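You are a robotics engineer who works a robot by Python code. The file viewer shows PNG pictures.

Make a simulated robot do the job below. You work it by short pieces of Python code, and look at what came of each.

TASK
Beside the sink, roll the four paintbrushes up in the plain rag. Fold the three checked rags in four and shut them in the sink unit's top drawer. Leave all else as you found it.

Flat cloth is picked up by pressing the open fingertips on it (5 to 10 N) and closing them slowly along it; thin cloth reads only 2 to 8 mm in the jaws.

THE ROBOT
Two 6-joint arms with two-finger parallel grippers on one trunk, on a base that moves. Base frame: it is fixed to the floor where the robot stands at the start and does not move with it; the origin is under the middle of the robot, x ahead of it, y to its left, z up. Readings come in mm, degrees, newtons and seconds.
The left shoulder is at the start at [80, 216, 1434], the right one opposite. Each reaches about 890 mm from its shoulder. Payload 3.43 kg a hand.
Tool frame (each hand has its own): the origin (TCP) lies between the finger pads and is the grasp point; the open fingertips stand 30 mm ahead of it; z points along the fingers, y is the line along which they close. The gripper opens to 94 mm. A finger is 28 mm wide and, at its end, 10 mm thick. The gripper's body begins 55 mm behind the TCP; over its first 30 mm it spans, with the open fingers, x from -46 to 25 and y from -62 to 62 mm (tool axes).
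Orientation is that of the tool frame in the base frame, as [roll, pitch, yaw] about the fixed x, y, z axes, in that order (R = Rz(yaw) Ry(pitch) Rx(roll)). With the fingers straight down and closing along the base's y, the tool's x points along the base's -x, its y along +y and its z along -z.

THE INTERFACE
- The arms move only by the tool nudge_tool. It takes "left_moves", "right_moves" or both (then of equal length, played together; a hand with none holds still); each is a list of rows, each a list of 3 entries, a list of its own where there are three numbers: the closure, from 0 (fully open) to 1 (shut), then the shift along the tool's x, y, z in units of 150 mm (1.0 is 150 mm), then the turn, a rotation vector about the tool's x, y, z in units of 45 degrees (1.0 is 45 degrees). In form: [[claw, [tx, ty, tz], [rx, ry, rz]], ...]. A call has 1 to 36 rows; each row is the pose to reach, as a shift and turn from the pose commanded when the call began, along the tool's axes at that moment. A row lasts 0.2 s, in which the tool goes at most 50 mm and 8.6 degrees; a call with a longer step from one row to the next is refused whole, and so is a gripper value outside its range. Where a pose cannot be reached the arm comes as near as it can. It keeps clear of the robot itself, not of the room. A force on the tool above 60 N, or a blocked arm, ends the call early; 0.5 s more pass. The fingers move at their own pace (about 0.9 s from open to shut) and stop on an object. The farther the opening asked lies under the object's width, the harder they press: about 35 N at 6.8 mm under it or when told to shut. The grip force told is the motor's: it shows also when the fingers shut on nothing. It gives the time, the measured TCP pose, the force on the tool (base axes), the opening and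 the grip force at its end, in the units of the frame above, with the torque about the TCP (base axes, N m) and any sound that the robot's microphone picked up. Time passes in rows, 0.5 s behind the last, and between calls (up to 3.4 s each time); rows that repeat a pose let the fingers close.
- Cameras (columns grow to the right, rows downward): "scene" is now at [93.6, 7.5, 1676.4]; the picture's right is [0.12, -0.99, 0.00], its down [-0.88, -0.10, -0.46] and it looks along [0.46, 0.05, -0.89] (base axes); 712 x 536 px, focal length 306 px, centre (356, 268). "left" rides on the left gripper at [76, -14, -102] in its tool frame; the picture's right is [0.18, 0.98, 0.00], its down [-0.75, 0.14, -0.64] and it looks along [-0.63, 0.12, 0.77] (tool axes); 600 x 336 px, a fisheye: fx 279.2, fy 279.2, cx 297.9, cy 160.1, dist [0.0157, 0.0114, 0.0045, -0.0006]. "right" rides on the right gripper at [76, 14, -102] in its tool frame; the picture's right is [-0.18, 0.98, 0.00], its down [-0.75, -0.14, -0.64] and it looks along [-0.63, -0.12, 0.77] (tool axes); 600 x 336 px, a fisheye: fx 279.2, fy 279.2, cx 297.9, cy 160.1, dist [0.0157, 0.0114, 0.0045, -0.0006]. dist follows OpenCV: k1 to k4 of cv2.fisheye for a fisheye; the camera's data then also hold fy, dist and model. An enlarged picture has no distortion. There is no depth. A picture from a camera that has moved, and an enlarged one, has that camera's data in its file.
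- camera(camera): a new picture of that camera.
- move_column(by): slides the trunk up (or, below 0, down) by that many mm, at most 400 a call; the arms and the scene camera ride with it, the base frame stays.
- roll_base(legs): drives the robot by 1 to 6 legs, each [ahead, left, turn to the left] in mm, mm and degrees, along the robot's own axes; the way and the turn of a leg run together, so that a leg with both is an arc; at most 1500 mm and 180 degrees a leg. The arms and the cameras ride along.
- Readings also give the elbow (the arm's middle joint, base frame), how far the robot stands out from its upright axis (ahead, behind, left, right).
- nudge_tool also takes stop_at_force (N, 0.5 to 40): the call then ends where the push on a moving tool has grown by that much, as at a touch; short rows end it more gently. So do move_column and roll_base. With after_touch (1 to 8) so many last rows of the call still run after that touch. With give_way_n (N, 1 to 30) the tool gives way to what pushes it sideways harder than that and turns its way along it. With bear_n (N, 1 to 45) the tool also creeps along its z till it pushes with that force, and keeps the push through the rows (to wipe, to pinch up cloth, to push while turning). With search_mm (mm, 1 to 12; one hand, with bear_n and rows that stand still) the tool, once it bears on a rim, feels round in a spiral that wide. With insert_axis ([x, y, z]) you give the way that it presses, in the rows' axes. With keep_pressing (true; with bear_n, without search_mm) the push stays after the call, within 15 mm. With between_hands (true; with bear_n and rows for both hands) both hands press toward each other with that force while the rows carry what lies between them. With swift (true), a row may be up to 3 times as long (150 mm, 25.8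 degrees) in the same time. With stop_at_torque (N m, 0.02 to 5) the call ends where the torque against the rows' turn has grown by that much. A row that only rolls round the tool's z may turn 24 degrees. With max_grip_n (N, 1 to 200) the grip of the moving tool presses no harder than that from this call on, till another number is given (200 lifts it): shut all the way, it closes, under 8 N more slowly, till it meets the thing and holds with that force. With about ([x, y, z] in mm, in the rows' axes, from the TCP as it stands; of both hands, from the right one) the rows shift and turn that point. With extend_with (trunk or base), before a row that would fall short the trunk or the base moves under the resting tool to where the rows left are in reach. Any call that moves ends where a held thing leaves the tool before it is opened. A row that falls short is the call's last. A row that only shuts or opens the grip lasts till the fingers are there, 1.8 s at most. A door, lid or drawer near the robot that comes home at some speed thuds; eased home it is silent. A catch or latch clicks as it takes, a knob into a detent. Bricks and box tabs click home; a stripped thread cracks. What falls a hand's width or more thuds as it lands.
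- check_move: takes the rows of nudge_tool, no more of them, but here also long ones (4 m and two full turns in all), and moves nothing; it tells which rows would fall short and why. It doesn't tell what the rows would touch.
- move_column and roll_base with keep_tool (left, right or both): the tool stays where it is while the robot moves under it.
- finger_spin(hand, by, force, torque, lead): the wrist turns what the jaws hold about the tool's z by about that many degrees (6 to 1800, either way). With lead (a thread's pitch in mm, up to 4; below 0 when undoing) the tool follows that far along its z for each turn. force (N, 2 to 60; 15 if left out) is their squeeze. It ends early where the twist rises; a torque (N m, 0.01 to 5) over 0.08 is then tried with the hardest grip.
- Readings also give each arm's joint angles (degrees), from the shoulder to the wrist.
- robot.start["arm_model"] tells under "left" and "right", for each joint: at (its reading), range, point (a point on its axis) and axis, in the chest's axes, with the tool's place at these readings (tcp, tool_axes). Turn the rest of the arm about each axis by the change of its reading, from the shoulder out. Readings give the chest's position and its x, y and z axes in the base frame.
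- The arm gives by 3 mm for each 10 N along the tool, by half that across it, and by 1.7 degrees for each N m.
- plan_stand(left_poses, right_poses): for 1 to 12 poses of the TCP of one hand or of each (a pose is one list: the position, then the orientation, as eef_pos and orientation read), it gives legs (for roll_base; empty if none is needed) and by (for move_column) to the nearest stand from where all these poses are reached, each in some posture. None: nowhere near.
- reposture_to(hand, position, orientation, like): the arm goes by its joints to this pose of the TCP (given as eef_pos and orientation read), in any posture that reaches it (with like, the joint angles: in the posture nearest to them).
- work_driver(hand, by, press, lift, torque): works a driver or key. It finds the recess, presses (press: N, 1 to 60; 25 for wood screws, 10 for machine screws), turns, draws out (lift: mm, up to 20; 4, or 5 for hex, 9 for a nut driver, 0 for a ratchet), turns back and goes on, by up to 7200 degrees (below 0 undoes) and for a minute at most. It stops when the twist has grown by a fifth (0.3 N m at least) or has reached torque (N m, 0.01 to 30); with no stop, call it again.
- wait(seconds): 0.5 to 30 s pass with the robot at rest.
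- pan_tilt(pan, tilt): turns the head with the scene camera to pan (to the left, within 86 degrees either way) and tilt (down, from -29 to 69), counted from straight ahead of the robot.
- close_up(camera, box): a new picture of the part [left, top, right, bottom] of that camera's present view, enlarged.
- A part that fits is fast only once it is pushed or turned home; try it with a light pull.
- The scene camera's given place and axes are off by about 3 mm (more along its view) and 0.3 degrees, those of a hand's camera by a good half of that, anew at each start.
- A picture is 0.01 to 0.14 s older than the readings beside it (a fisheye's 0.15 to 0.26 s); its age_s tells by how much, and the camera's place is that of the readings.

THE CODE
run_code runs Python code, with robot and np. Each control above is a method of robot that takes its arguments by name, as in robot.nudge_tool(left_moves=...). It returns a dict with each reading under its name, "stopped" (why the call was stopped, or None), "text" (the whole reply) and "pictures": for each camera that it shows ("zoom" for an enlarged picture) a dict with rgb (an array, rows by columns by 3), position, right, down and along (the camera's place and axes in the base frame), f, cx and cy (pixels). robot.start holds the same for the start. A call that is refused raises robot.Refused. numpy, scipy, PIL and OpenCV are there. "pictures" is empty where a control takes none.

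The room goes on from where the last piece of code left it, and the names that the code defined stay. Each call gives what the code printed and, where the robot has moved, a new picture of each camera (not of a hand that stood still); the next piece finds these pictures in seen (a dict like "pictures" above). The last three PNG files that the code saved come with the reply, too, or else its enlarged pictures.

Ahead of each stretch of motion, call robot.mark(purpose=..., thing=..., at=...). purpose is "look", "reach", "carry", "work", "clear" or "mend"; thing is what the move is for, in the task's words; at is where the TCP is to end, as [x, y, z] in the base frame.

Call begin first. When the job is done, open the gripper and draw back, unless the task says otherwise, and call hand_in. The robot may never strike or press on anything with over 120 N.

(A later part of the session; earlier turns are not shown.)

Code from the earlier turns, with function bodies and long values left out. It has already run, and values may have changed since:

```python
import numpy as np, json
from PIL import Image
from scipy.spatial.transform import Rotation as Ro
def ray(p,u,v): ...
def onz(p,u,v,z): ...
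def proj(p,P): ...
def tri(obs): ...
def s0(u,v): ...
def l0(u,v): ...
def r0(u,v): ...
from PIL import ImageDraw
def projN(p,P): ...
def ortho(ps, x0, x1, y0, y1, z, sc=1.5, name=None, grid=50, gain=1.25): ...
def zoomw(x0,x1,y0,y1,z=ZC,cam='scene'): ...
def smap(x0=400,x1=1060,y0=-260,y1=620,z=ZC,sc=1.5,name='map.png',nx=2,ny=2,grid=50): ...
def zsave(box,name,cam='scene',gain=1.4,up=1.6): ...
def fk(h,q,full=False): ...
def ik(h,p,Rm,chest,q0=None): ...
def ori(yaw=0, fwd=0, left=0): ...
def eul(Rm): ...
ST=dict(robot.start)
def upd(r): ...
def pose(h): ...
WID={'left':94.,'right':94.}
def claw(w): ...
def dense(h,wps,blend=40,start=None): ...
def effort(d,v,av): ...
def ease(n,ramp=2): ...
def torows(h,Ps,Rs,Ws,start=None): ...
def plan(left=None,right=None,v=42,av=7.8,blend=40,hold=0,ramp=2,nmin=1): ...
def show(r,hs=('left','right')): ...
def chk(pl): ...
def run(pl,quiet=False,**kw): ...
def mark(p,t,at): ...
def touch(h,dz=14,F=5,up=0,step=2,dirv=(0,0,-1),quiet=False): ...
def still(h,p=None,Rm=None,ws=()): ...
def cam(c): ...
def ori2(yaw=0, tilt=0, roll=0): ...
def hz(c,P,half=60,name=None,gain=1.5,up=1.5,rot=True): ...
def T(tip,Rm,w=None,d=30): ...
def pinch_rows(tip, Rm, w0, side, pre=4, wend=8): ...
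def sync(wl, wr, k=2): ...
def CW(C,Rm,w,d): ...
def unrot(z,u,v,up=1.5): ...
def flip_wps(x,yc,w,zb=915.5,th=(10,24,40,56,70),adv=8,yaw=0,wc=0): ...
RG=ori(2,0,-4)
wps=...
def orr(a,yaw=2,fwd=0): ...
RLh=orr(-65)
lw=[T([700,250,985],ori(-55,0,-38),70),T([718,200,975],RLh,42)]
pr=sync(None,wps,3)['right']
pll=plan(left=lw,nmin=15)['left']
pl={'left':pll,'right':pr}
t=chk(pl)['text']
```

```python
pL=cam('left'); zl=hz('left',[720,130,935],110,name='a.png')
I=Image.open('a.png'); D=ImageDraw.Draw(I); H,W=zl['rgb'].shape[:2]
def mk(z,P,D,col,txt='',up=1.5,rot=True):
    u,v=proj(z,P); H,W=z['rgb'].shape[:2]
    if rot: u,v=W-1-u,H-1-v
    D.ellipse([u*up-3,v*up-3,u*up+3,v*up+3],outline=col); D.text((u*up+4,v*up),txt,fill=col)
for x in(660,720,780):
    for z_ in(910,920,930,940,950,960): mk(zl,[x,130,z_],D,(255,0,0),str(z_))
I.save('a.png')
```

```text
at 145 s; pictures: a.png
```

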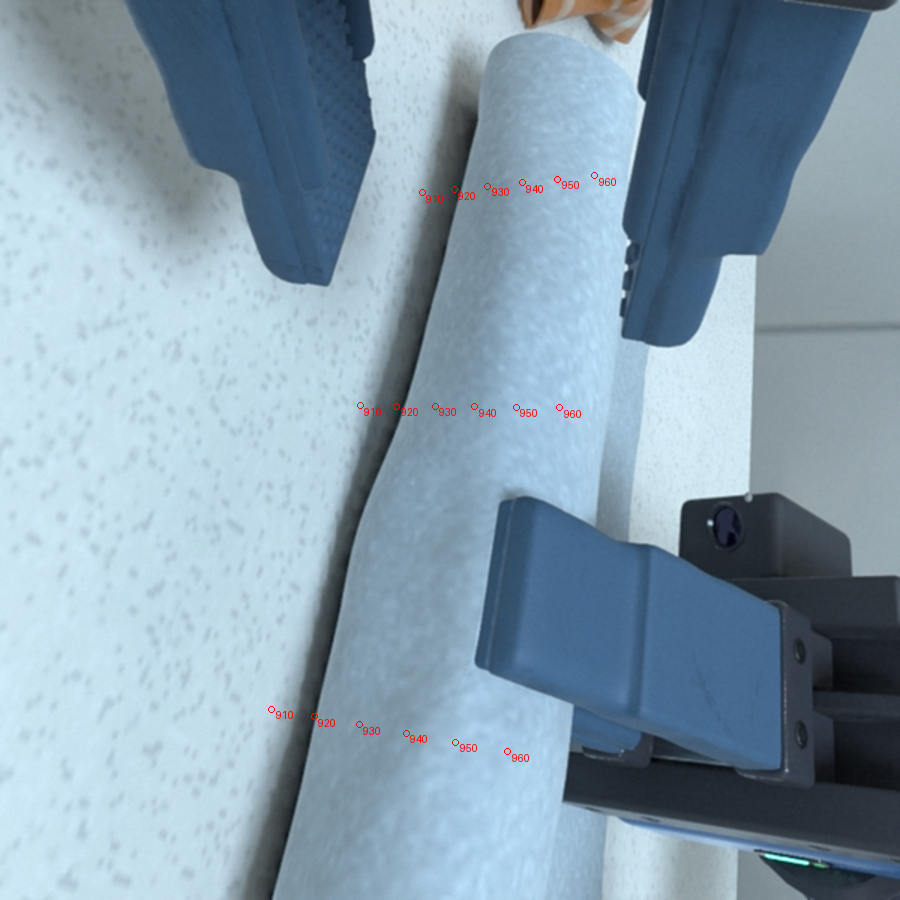

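```python
p,Rm=pose('right'); zl_=RLh[:,2]; tipL=np.array([724,107,948.])
pl=plan(left=[T(tipL-55*zl_,RLh,54),T(tipL,RLh,54)],right=[(p+[0,0,7],Rm,0)],blend=10,v=14,hold=1)
t=chk(pl)['text'];print(len(pl['left'][0]),t)
if 'every row' in t:
    mark('reach','rag with paintbrushes',T(tipL,RLh)[0]); run(pl)
    hz('left',[700,115,945],170,name='a.png'); hz('right',[670,120,945],200,name='b.png');
    z=zoomw(520,850,-80,240); ortho(z,520,850,-80,240,945,3,'map.png',grid=20);
```

```text
10 every row is in reach
 left: p=[723.5 134.  960.4] z_axis=[  3. -91. -42.] y_axis=[ -1.  42. -91.] F=[0.4, -1.4, 0.7] w=54.0 g=0.1 q=[  1.  23.   0.  62.  65. -86.  -4.]
 right: p=[685.5 106.2 958.5] z_axis=[ -4.  94. -34.] y_axis=[-1. 34. 94.] F=[-2.0, 0.8, -0.3] w=22.1 g=16.0 q=[ -4.  19.   0.  64.  70. -86.  -6.]
  > left joints allow a turn about the tool's z of: [160.0, -170.0]
  > right joints allow a turn about the tool's z of: [170.0, -160.0]
at 148 s; pictures: scene, right, left, a.png, b.png, map.png
```

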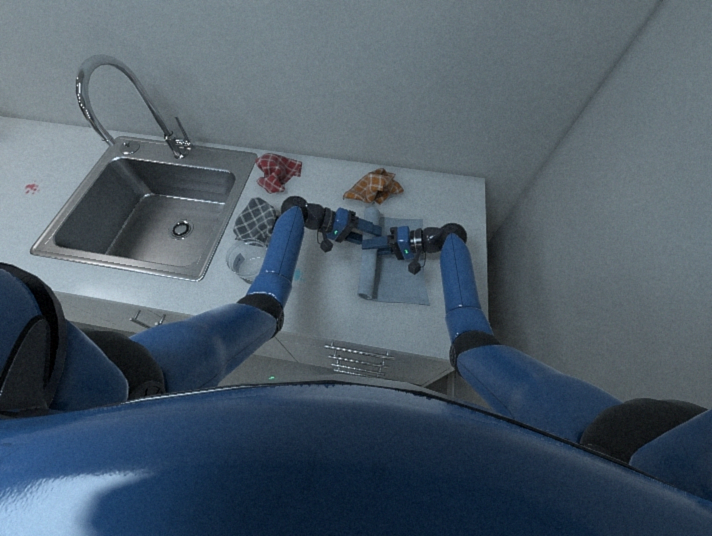

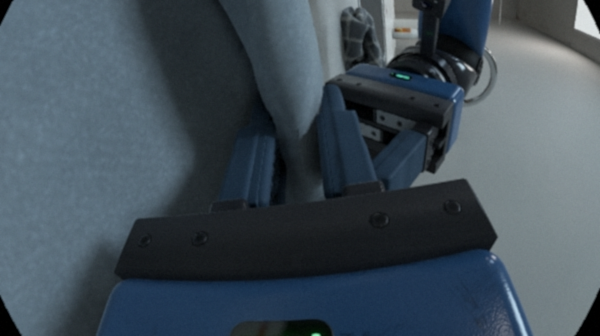

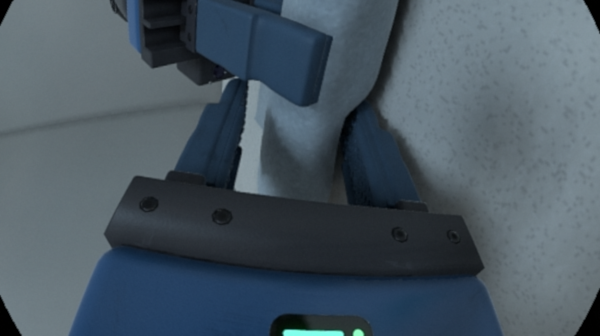

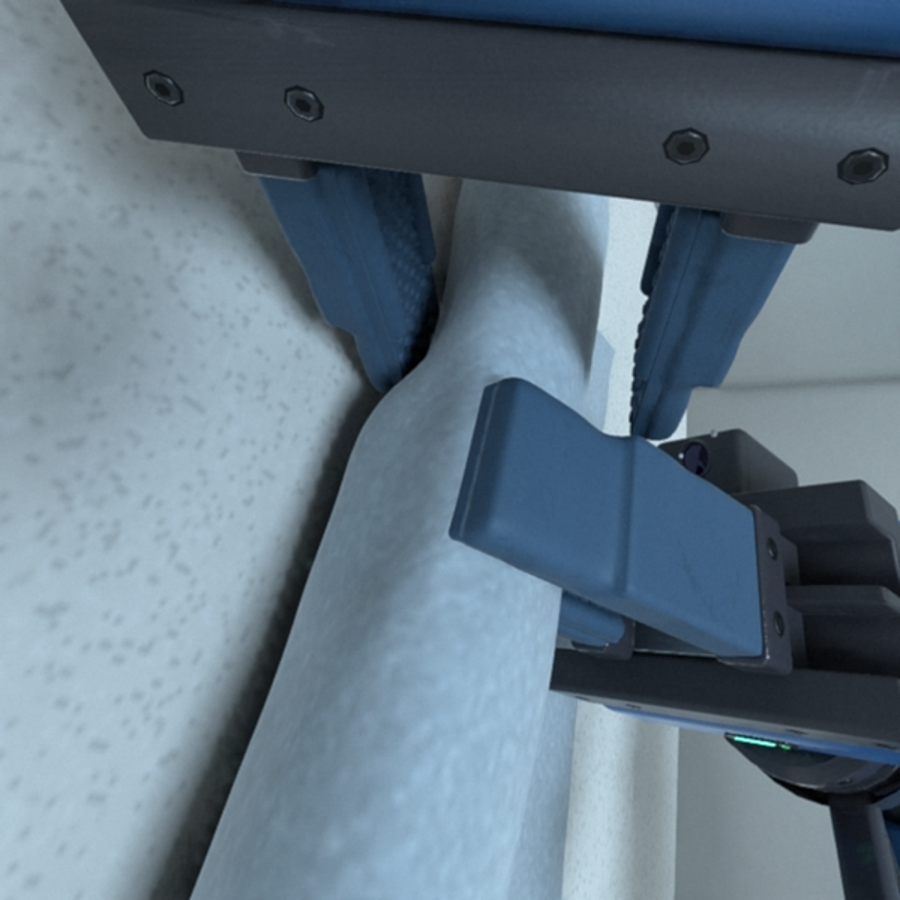

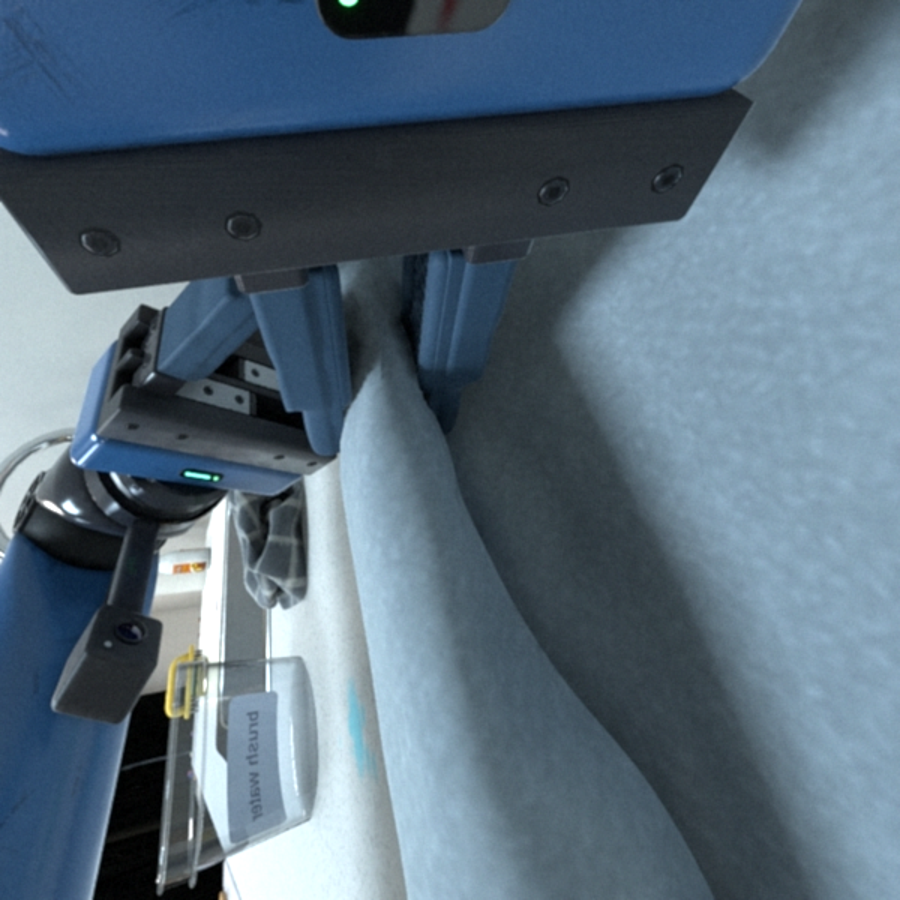

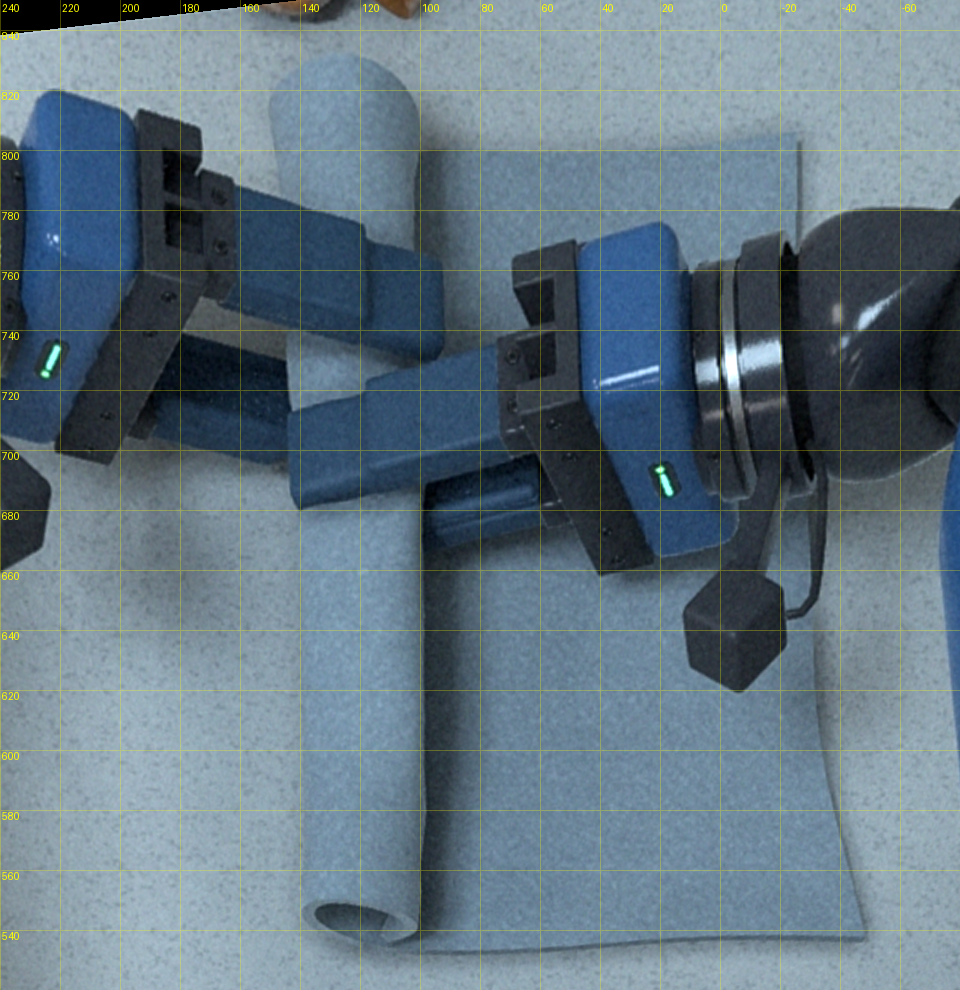

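```python
mark('work','rag with paintbrushes',pose('left')[0])
r=run({'left':still('left',ws=[0,0])},max_grip_n=12); show(r,('right',))
hz('left',[700,115,945],170,name='a.png');
```

```text
left: p=[723.  135.4 961. ] z_axis=[  3. -90. -43.] y_axis=[ -1.  43. -90.] F=[-1.3, 3.2, -1.6] w=28.6 g=9.7 q=[  1.  23.   0.  62.  65. -87.  -4.]
  > left joints allow a turn about the tool's z of: [160.0, -170.0]
 right: p=[685.8 104.8 958.5] z_axis=[ -3.  94. -35.] y_axis=[-1. 35. 94.] F=[-0.7, -1.3, -1.1] w=22.1 g=15.5 q=[ -4.  19.   0.  65.  70. -86.  -6.]
  > left joints allow a turn about the tool's z of: [160.0, -170.0]
at 151 s; pictures: scene, left, a.png
```

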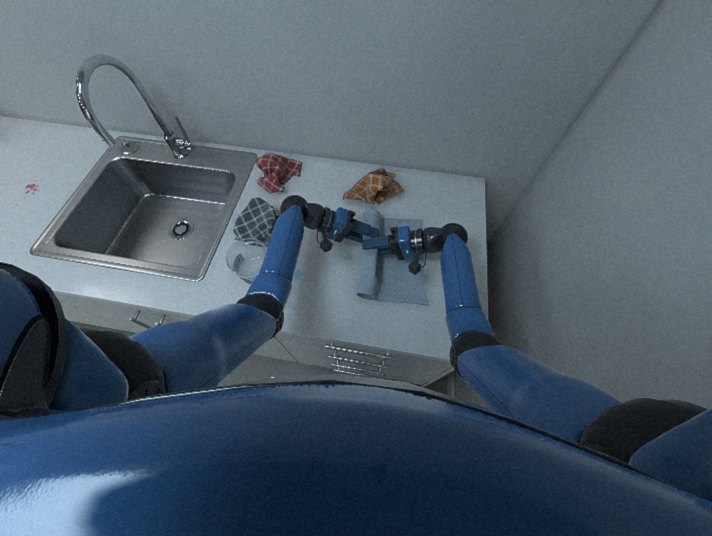

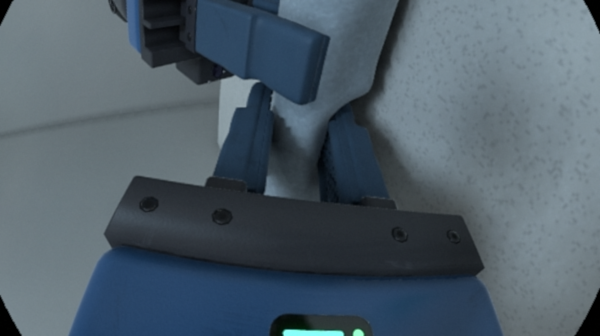

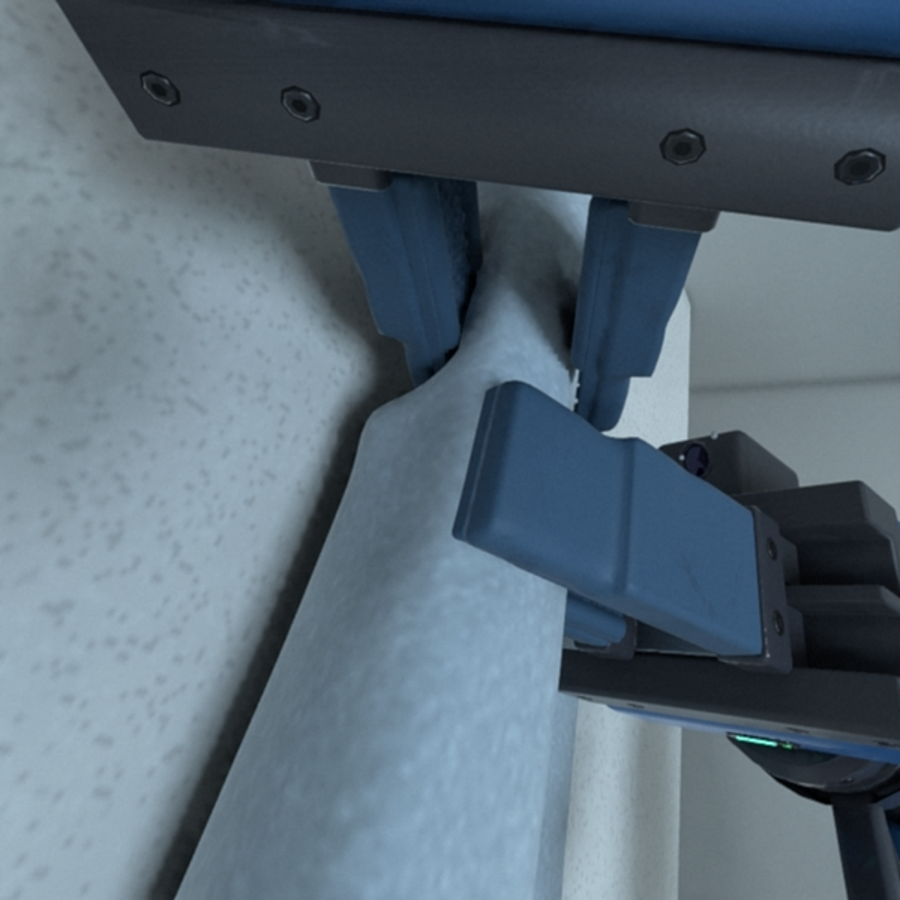

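```python
p,Rm=pose('right'); zt=Rm[:,2]
pre=([p,p],[Rm]*2,[42.,42.]); WID['right']=42.
RPr=ori(91,1,12)
pl=plan(right=[(p-58*zt,Rm,42),T([688,10,985],ori(25,0,45),60),T([688,-70,985],RPr,94)],blend=15,v=28)
pl={'right':tuple(a+b for a,b in zip(pre,pl['right']))}
t=chk(pl)['text'];print(len(pl['right'][0]),t)
if 'every row' in t:
    mark('clear','rag with paintbrushes',T([688,-70,985],RPr)[0]); r=run(pl); show(r,('left',))
    hz('left',[690,115,945],200,name='a.png'); hz('right',[688,110,935],170,name='b.png');
    z=zoomw(520,850,-80,240); ortho(z,520,850,-80,240,940,3,'map.png',grid=20);
```

```text
20 right hand would fall short: row 17, 18 (row 17: joint 5 at its end (1 is at the shoulder); short by 8.0 mm and 8.0 degrees; another posture of the arm reaches the last pose; with extend_with the robot looks for a place from which the rows are in reach)
at 151 s; pictures: scene
```

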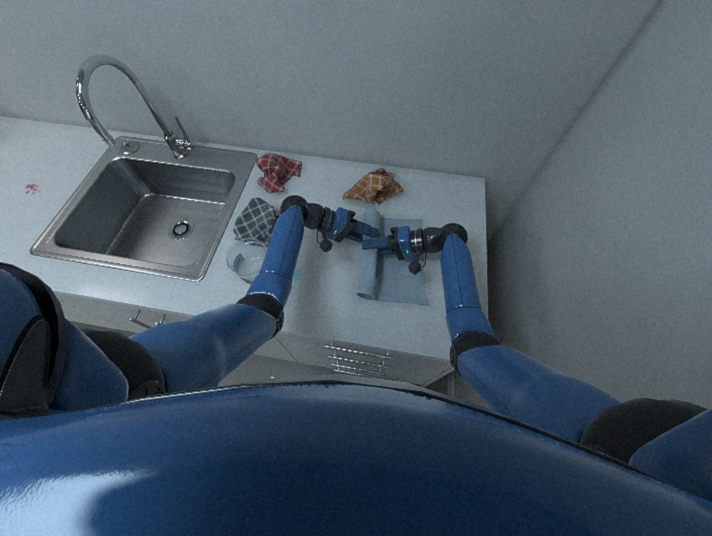

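```python
p,Rm=pose('right'); zt=Rm[:,2]
pre=([p,p],[Rm]*2,[42.,42.]); WID['right']=42.
RPr=ori(91,6,22)
pl=plan(right=[(p-58*zt,Rm,42),T([688,10,975],ori(25,3,48),60),T([688,-55,960],RPr,94)],blend=15,v=28)
pl={'right':tuple(a+b for a,b in zip(pre,pl['right']))}
t=chk(pl)['text'];print(len(pl['right'][0]),t)
if 'every row' in t:
    mark('clear','rag with paintbrushes',T([688,-55,960],RPr)[0]); r=run(pl); show(r,('left',))
    hz('left',[690,115,945],200,name='a.png'); hz('right',[688,90,930],170,name='b.png');
    z=zoomw(520,850,-80,240); ortho(z,520,850,-80,240,940,3,'map.png',grid=20);
```

```text
20 every row is in reach
 right: p=[684.7 -64.2 988. ] z_axis=[ 11.  37. -92.] y_axis=[-99.   2. -11.] F=[-0.5, 1.7, -0.5] w=93.1 g=0.0 q=[   3.   14.    0.   98.   23. -106.  -86.]
  > right joints allow a turn about the tool's z of: [250.0, -80.0]
 left: p=[723.  133.8 960.7] z_axis=[  3. -90. -43.] y_axis=[ -1.  43. -90.] F=[-0.9, 0.2, -1.3] w=20.4 g=10.5 q=[  0.  23.   0.  62.  65. -87.  -4.]
  > right joints allow a turn about the tool's z of: [250.0, -80.0]
at 156 s; pictures: scene, right, left, a.png, b.png, map.png
```

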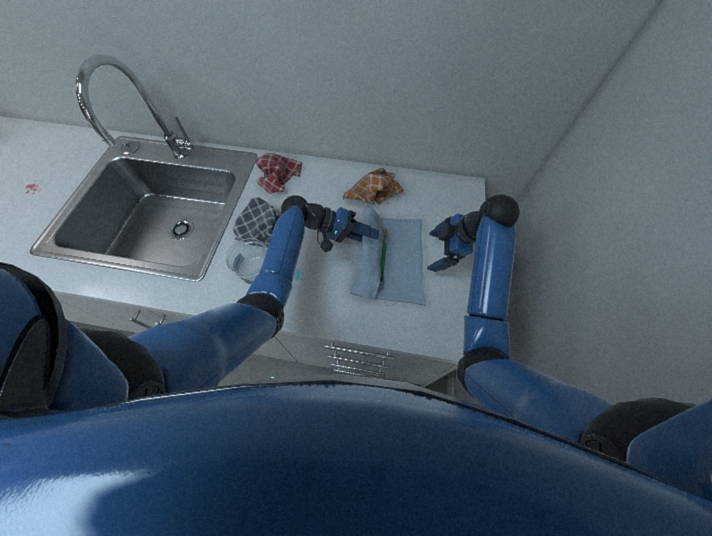

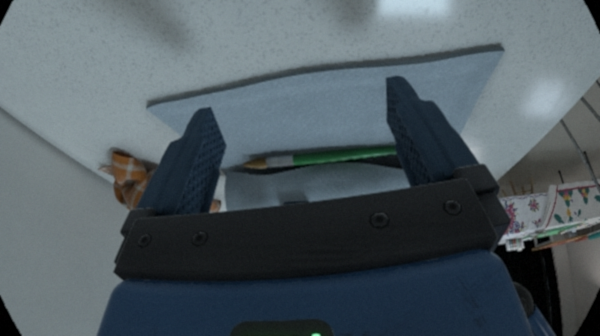

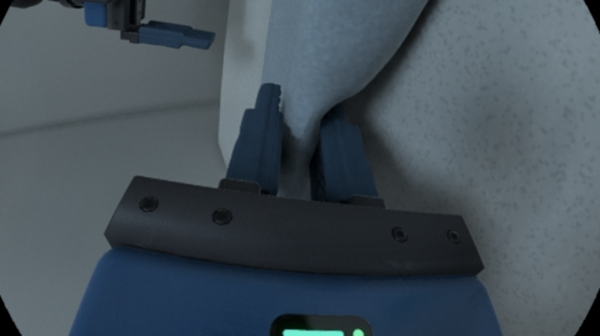

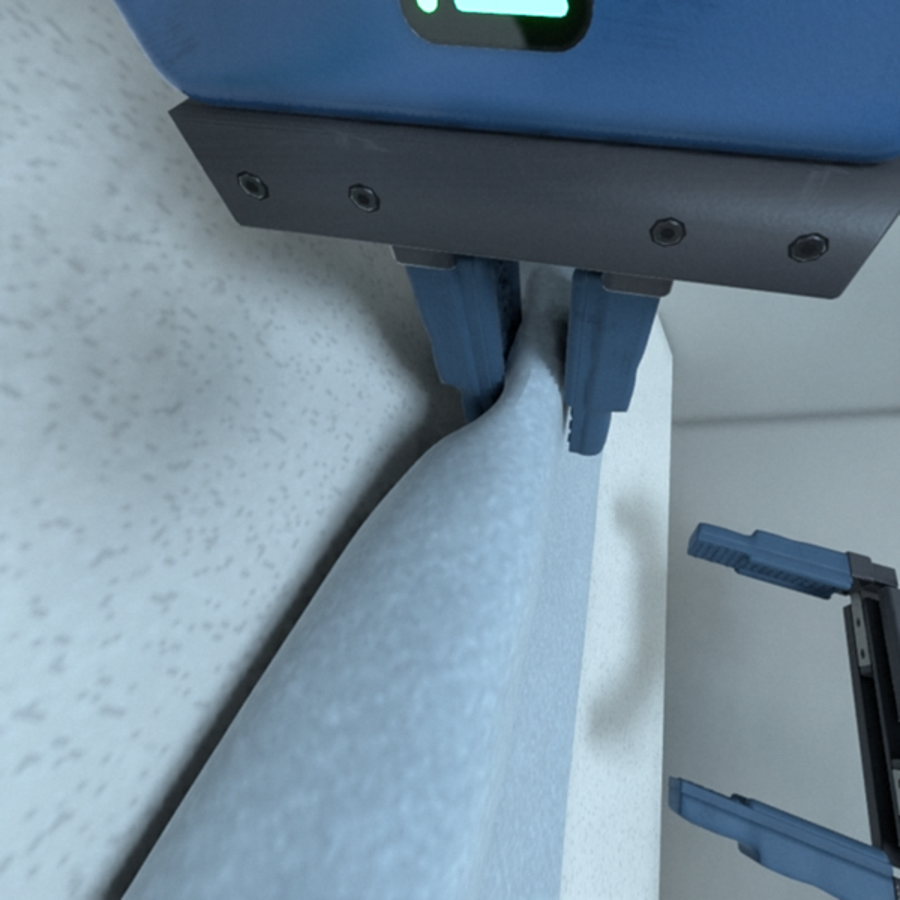

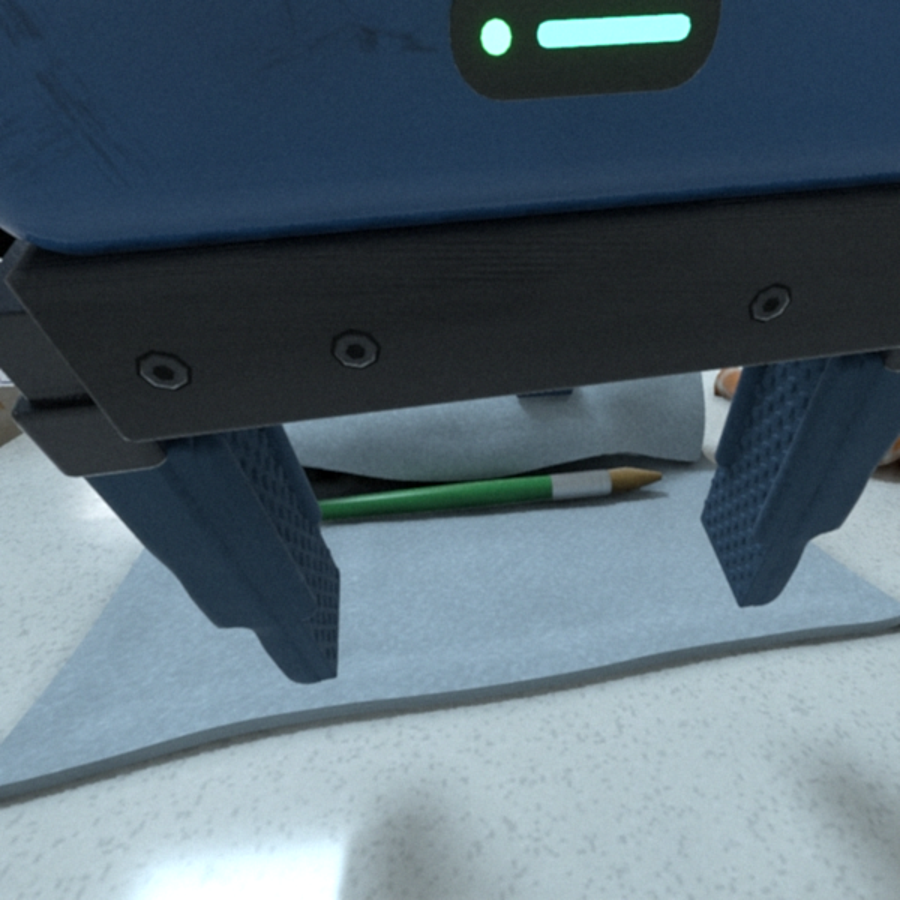

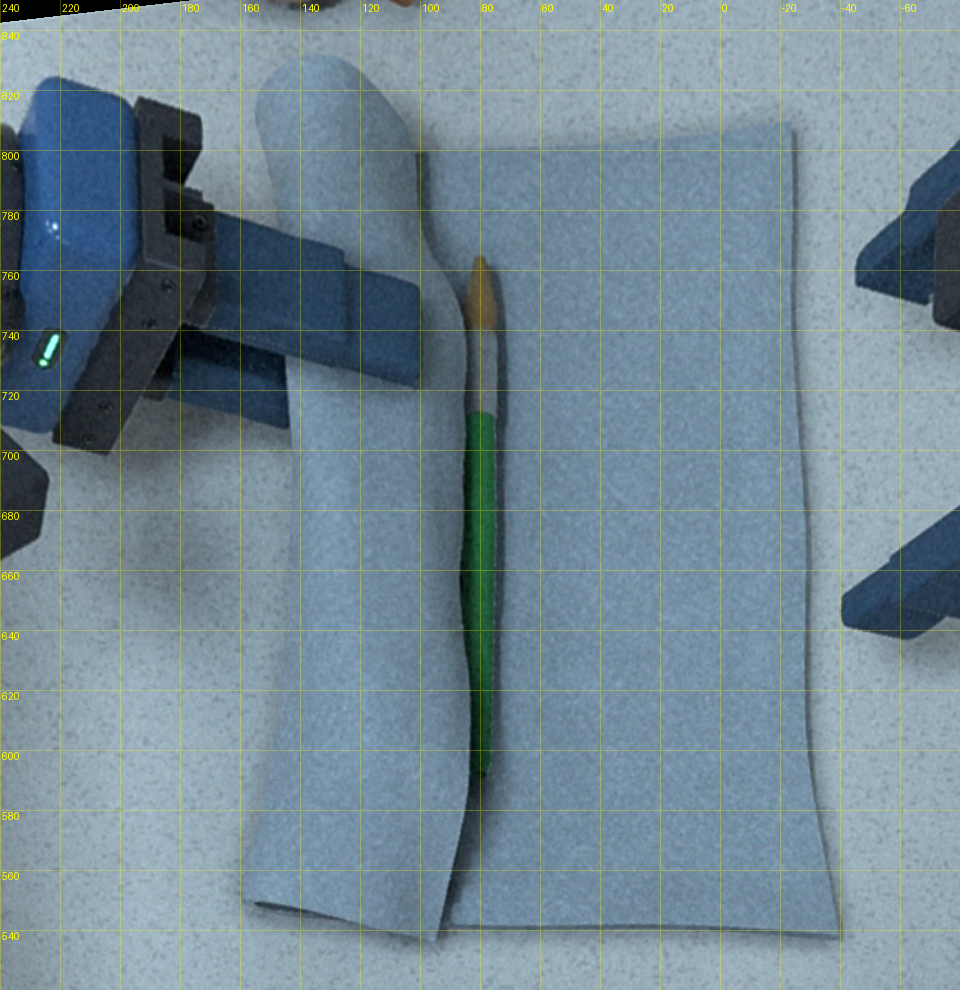

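```python
zr=hz('right',[690,95,922],85,name='b.png',gain=2.8)
pR=cam('right'); print(pR['position'])
I=Image.open('b.png'); D=ImageDraw.Draw(I)
for x in(660,724,780):
    for z_ in(914,924,934,944,954): mk(zr,[x,92,z_],D,(255,0,0),str(z_))
I.save('b.png')
z=zoomw(520,850,40,180,925); ortho(z,520,850,40,180,920,3.2,'map.png',grid=20,gain=1.7);
```

```text
[ 661.3 -173.4 1052.2]
at 156 s; pictures: b.png, map.png
```

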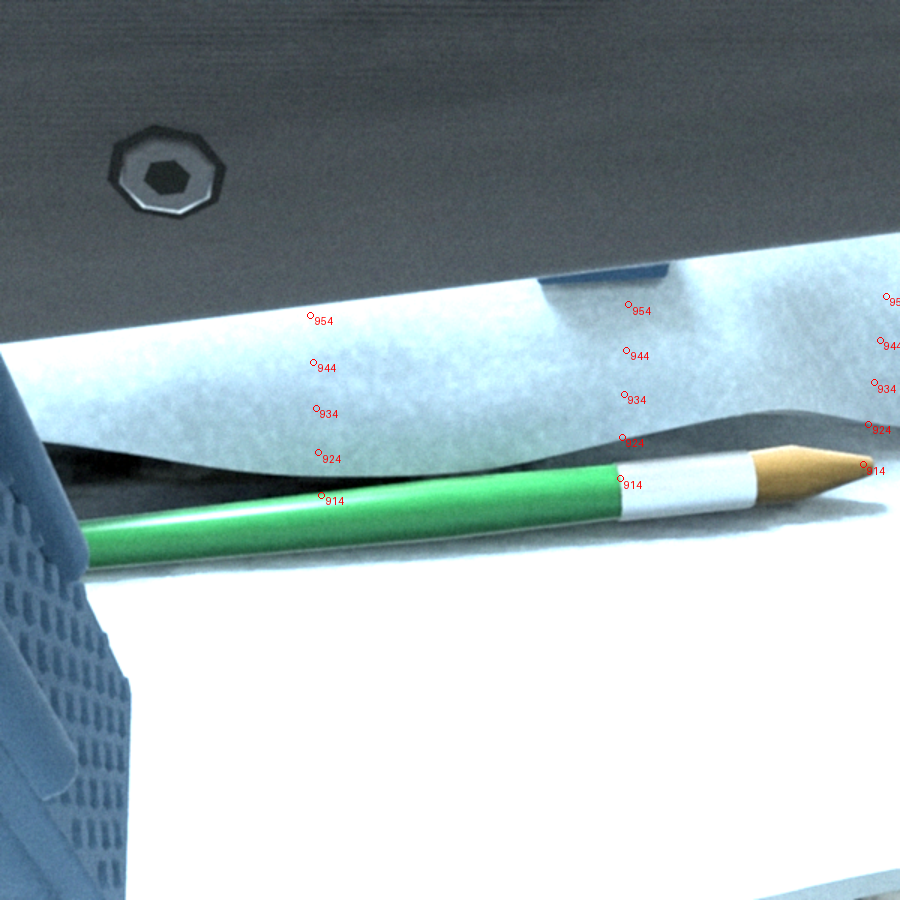

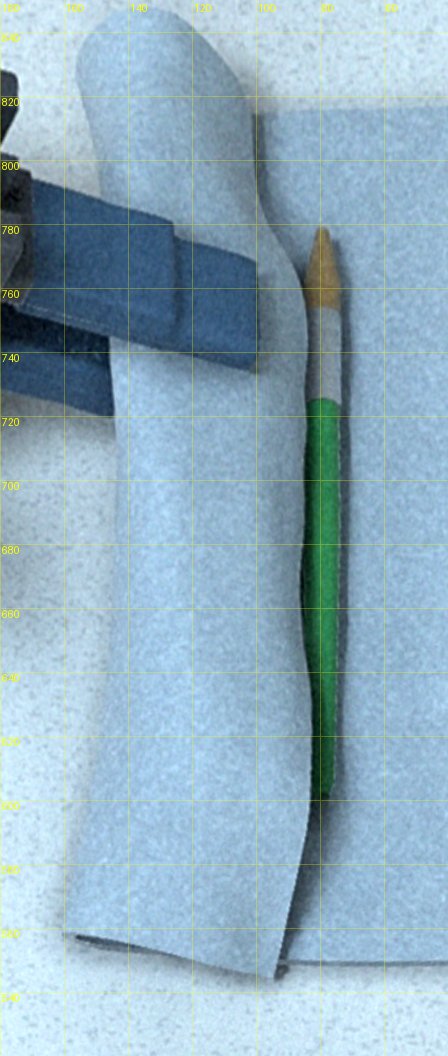

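```python
p,Rm=pose('left'); RQ=ori(90,0,3)
pl=plan(left=[(p+[0,0,10],Rm,0)],right=[T([708,48,945],RQ,88),T([708,52,916.2],RQ,88)],blend=14,v=24,hold=1)
t=chk(pl)['text'];print(len(pl['right'][0]),t)
# also test the end of the push
pl2=plan(left=[(p+[0,0,-2],Rm,0)],right=[T([708,48,945],RQ,88),T([708,52,916.2],RQ,88),T([708,84,916.2],RQ,88)],blend=5); print(chk(pl2)['text'])
if 'every row' in t:
    mark('mend','green paintbrush',T([708,84,916.2],RQ)[0]); r=run(pl)
    zr=hz('right',[700,88,922],200,name='b.png',gain=2.0)
    z=zoomw(520,850,-40,200,925); ortho(z,520,850,-40,200,920,3,'map.png',grid=20,gain=1.5);
```

```text
9 every row is in reach
every row is in reach
 left: p=[723.1 134.1 970.5] z_axis=[  3. -90. -43.] y_axis=[ -1.  43. -90.] F=[-0.2, -0.3, -2.5] w=20.4 g=10.6 q=[  1.  22.   0.  64.  65. -88.  -2.]
 right: p=[707.8  50.4 946.2] z_axis=[  -0.    6. -100.] y_axis=[-100.   -0.    0.] F=[-1.3, -0.2, -0.4] w=87.1 g=0.1 q=[ -18.   25.    0.   78.    3. -101.  -72.]
  > left joints allow a turn about the tool's z of: [170.0, -170.0]
  > right joints allow a turn about the tool's z of: [240.0, -100.0]
at 158 s; pictures: scene, right, left, b.png, map.png
```

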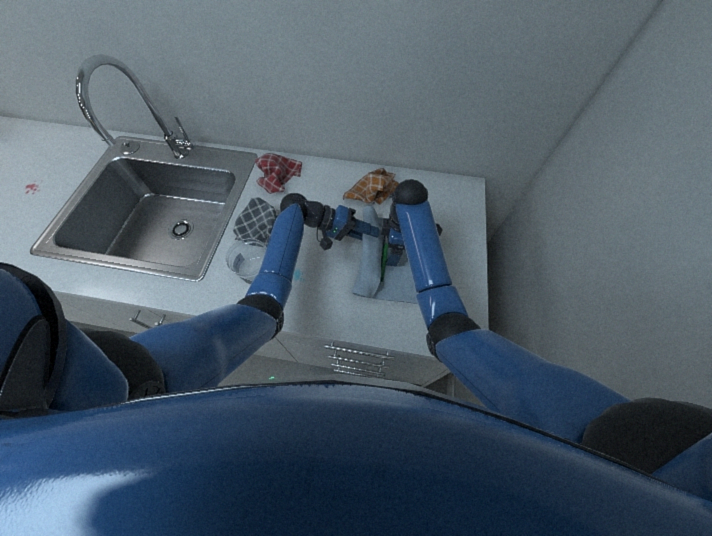

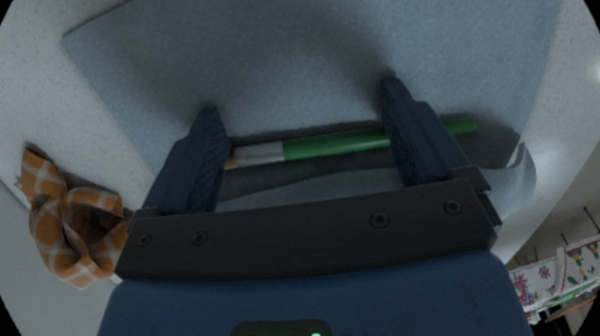

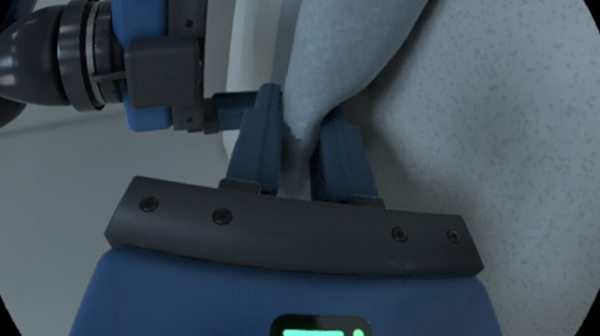

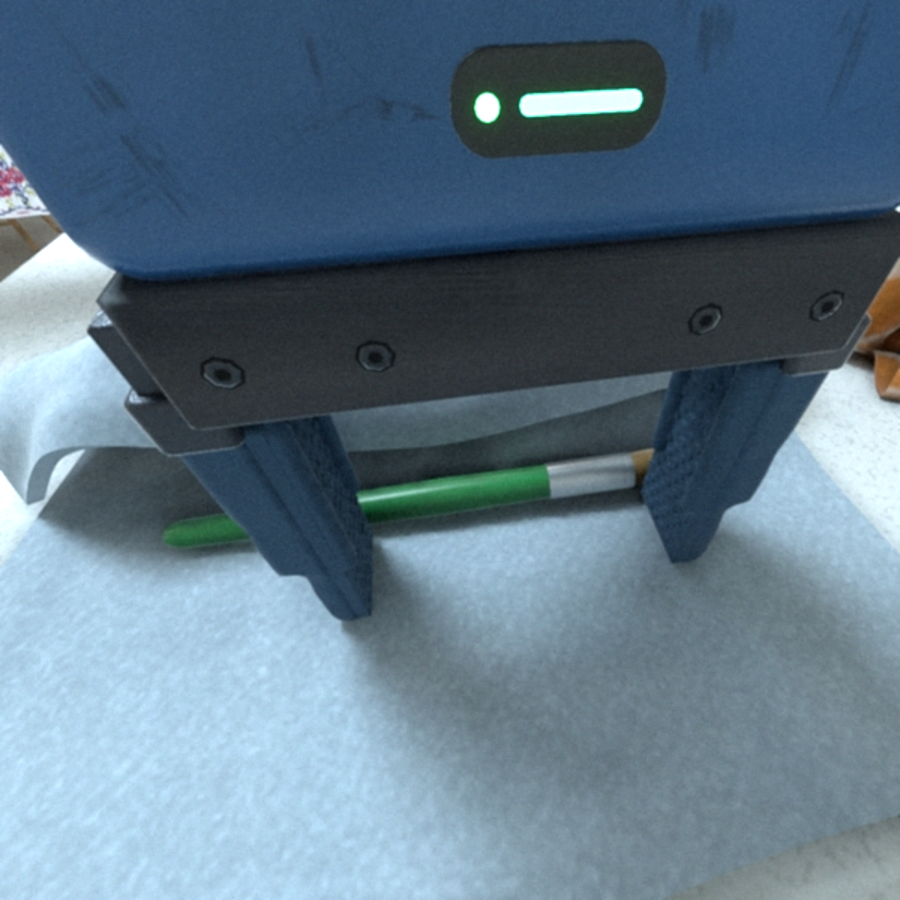

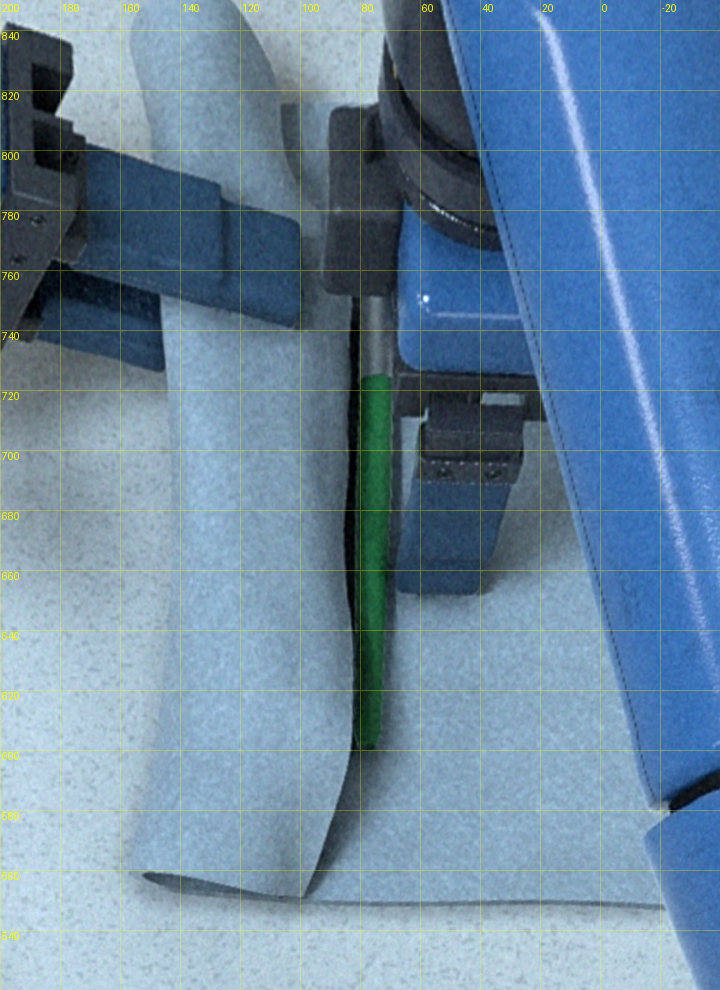

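```python
p,Rm=pose('left')
lw=[(p+[0,0,-1],Rm,0),(p+[0,0,-4],Rm,0),(p+[0,0,-13],Rm,0),(p+[0,1,-22],Rm,0)]
rw=[T([708,y,916.4],RQ,88) for y in(62,72,77,81)]
mark('mend','green paintbrush',rw[-1][0]); r=run(sync(lw,rw,2))
zr=hz('right',[700,95,922],200,name='b.png',gain=2.0)
z=zoomw(520,850,-40,200,925); ortho(z,520,850,-40,200,922,3,'map.png',grid=20,gain=1.5);
```

```text
left: p=[723.7 135.1 949.4] z_axis=[  3. -90. -43.] y_axis=[ -1.  43. -90.] F=[-1.1, -0.9, -0.7] w=20.4 g=9.7 q=[  1.  24.   0.  59.  65. -86.  -6.]
 right: p=[708.4  79.5 946.3] z_axis=[  -0.    5. -100.] y_axis=[-100.   -0.    0.] F=[-0.3, 0.1, 0.0] w=87.1 g=0.1 q=[ -21.   26.    0.   75.    3. -100.  -68.]
  > left joints allow a turn about the tool's z of: [160.0, -170.0]
  > right joints allow a turn about the tool's z of: [240.0, -100.0]
at 160 s; pictures: scene, right, left, b.png, map.png
```

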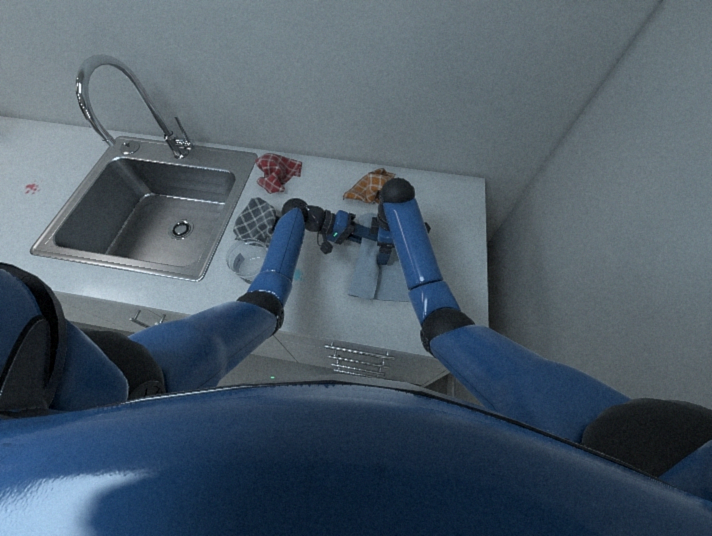

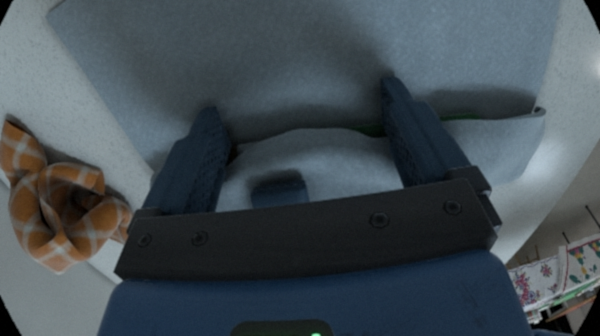

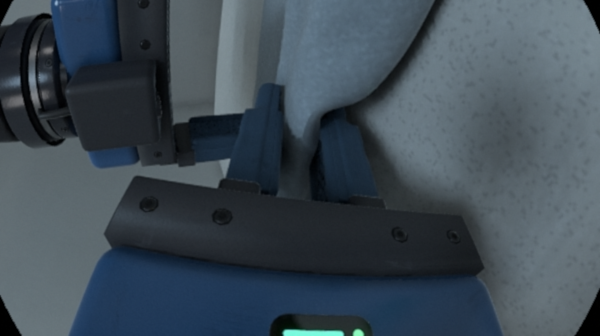

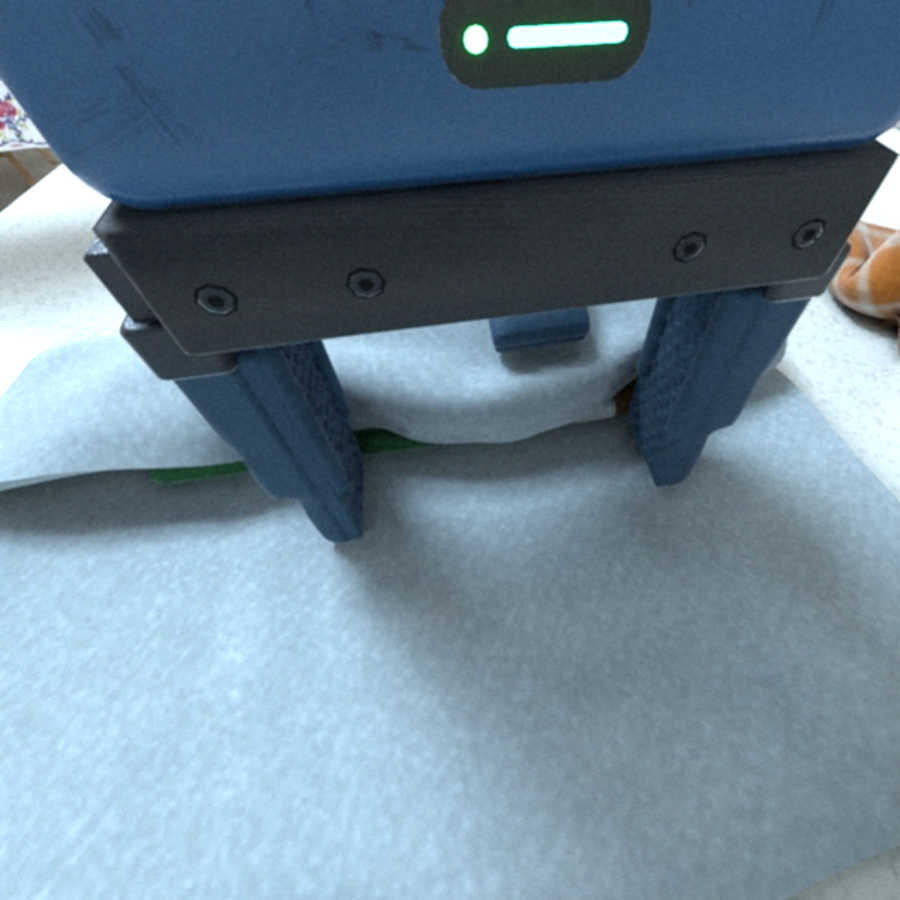

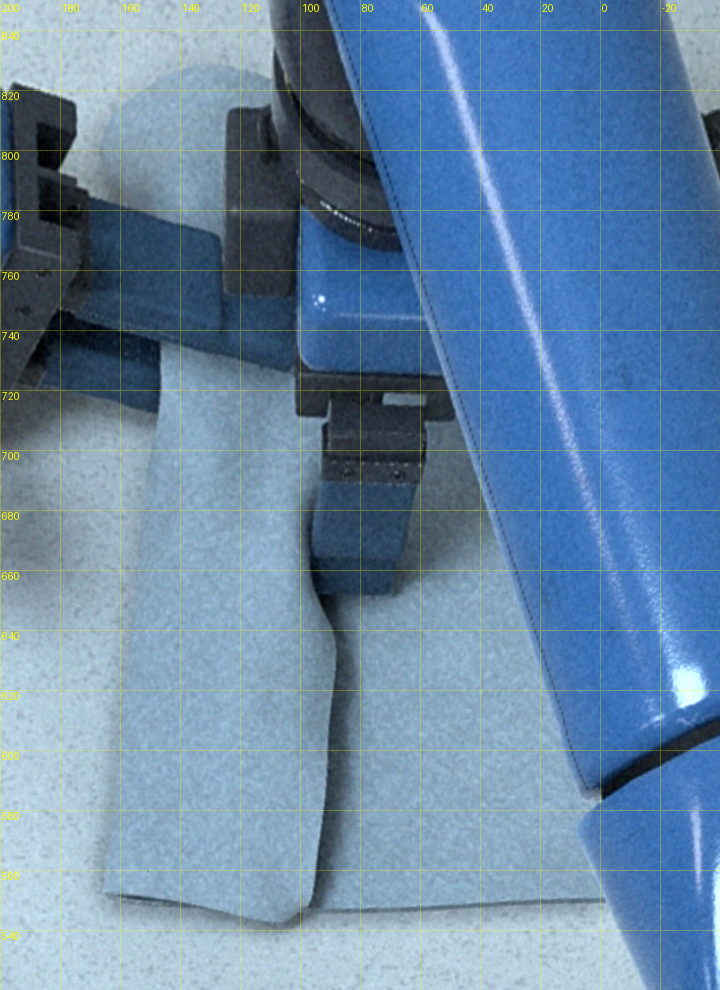

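```python
print(pose('left'),pose('right'),WID)
```

```text
(array([723.7, 135.1, 949.4]), array([[-1. , -0. ,  0. ],
       [-0. ,  0.4, -0.9],
       [ 0. , -0.9, -0.4]])) (array([708.4,  79.5, 946.3]), array([[ 0. , -1. , -0. ],
       [-1. , -0. ,  0.1],
       [-0.1,  0. , -1. ]])) {'left': 0.0, 'right': 88.0}
at 160 s; pictures: none, as the robot has not moved
```

```python
Image.fromarray(cam('scene')['rgb']).save('s.png')
z=zoomw(520,850,-60,220,920); Image.fromarray(z['rgb']).save('z.png')
a=cam('left')['rgb'];b=cam('right')['rgb']
Image.fromarray(np.clip(np.vstack([a[::-1,::-1],b[::-1,::-1]])*1.4,0,255).astype(np.uint8)).resize((900,1008)).save('h.png')
```

```text
at 160 s; pictures: s.png, z.png, h.png
```

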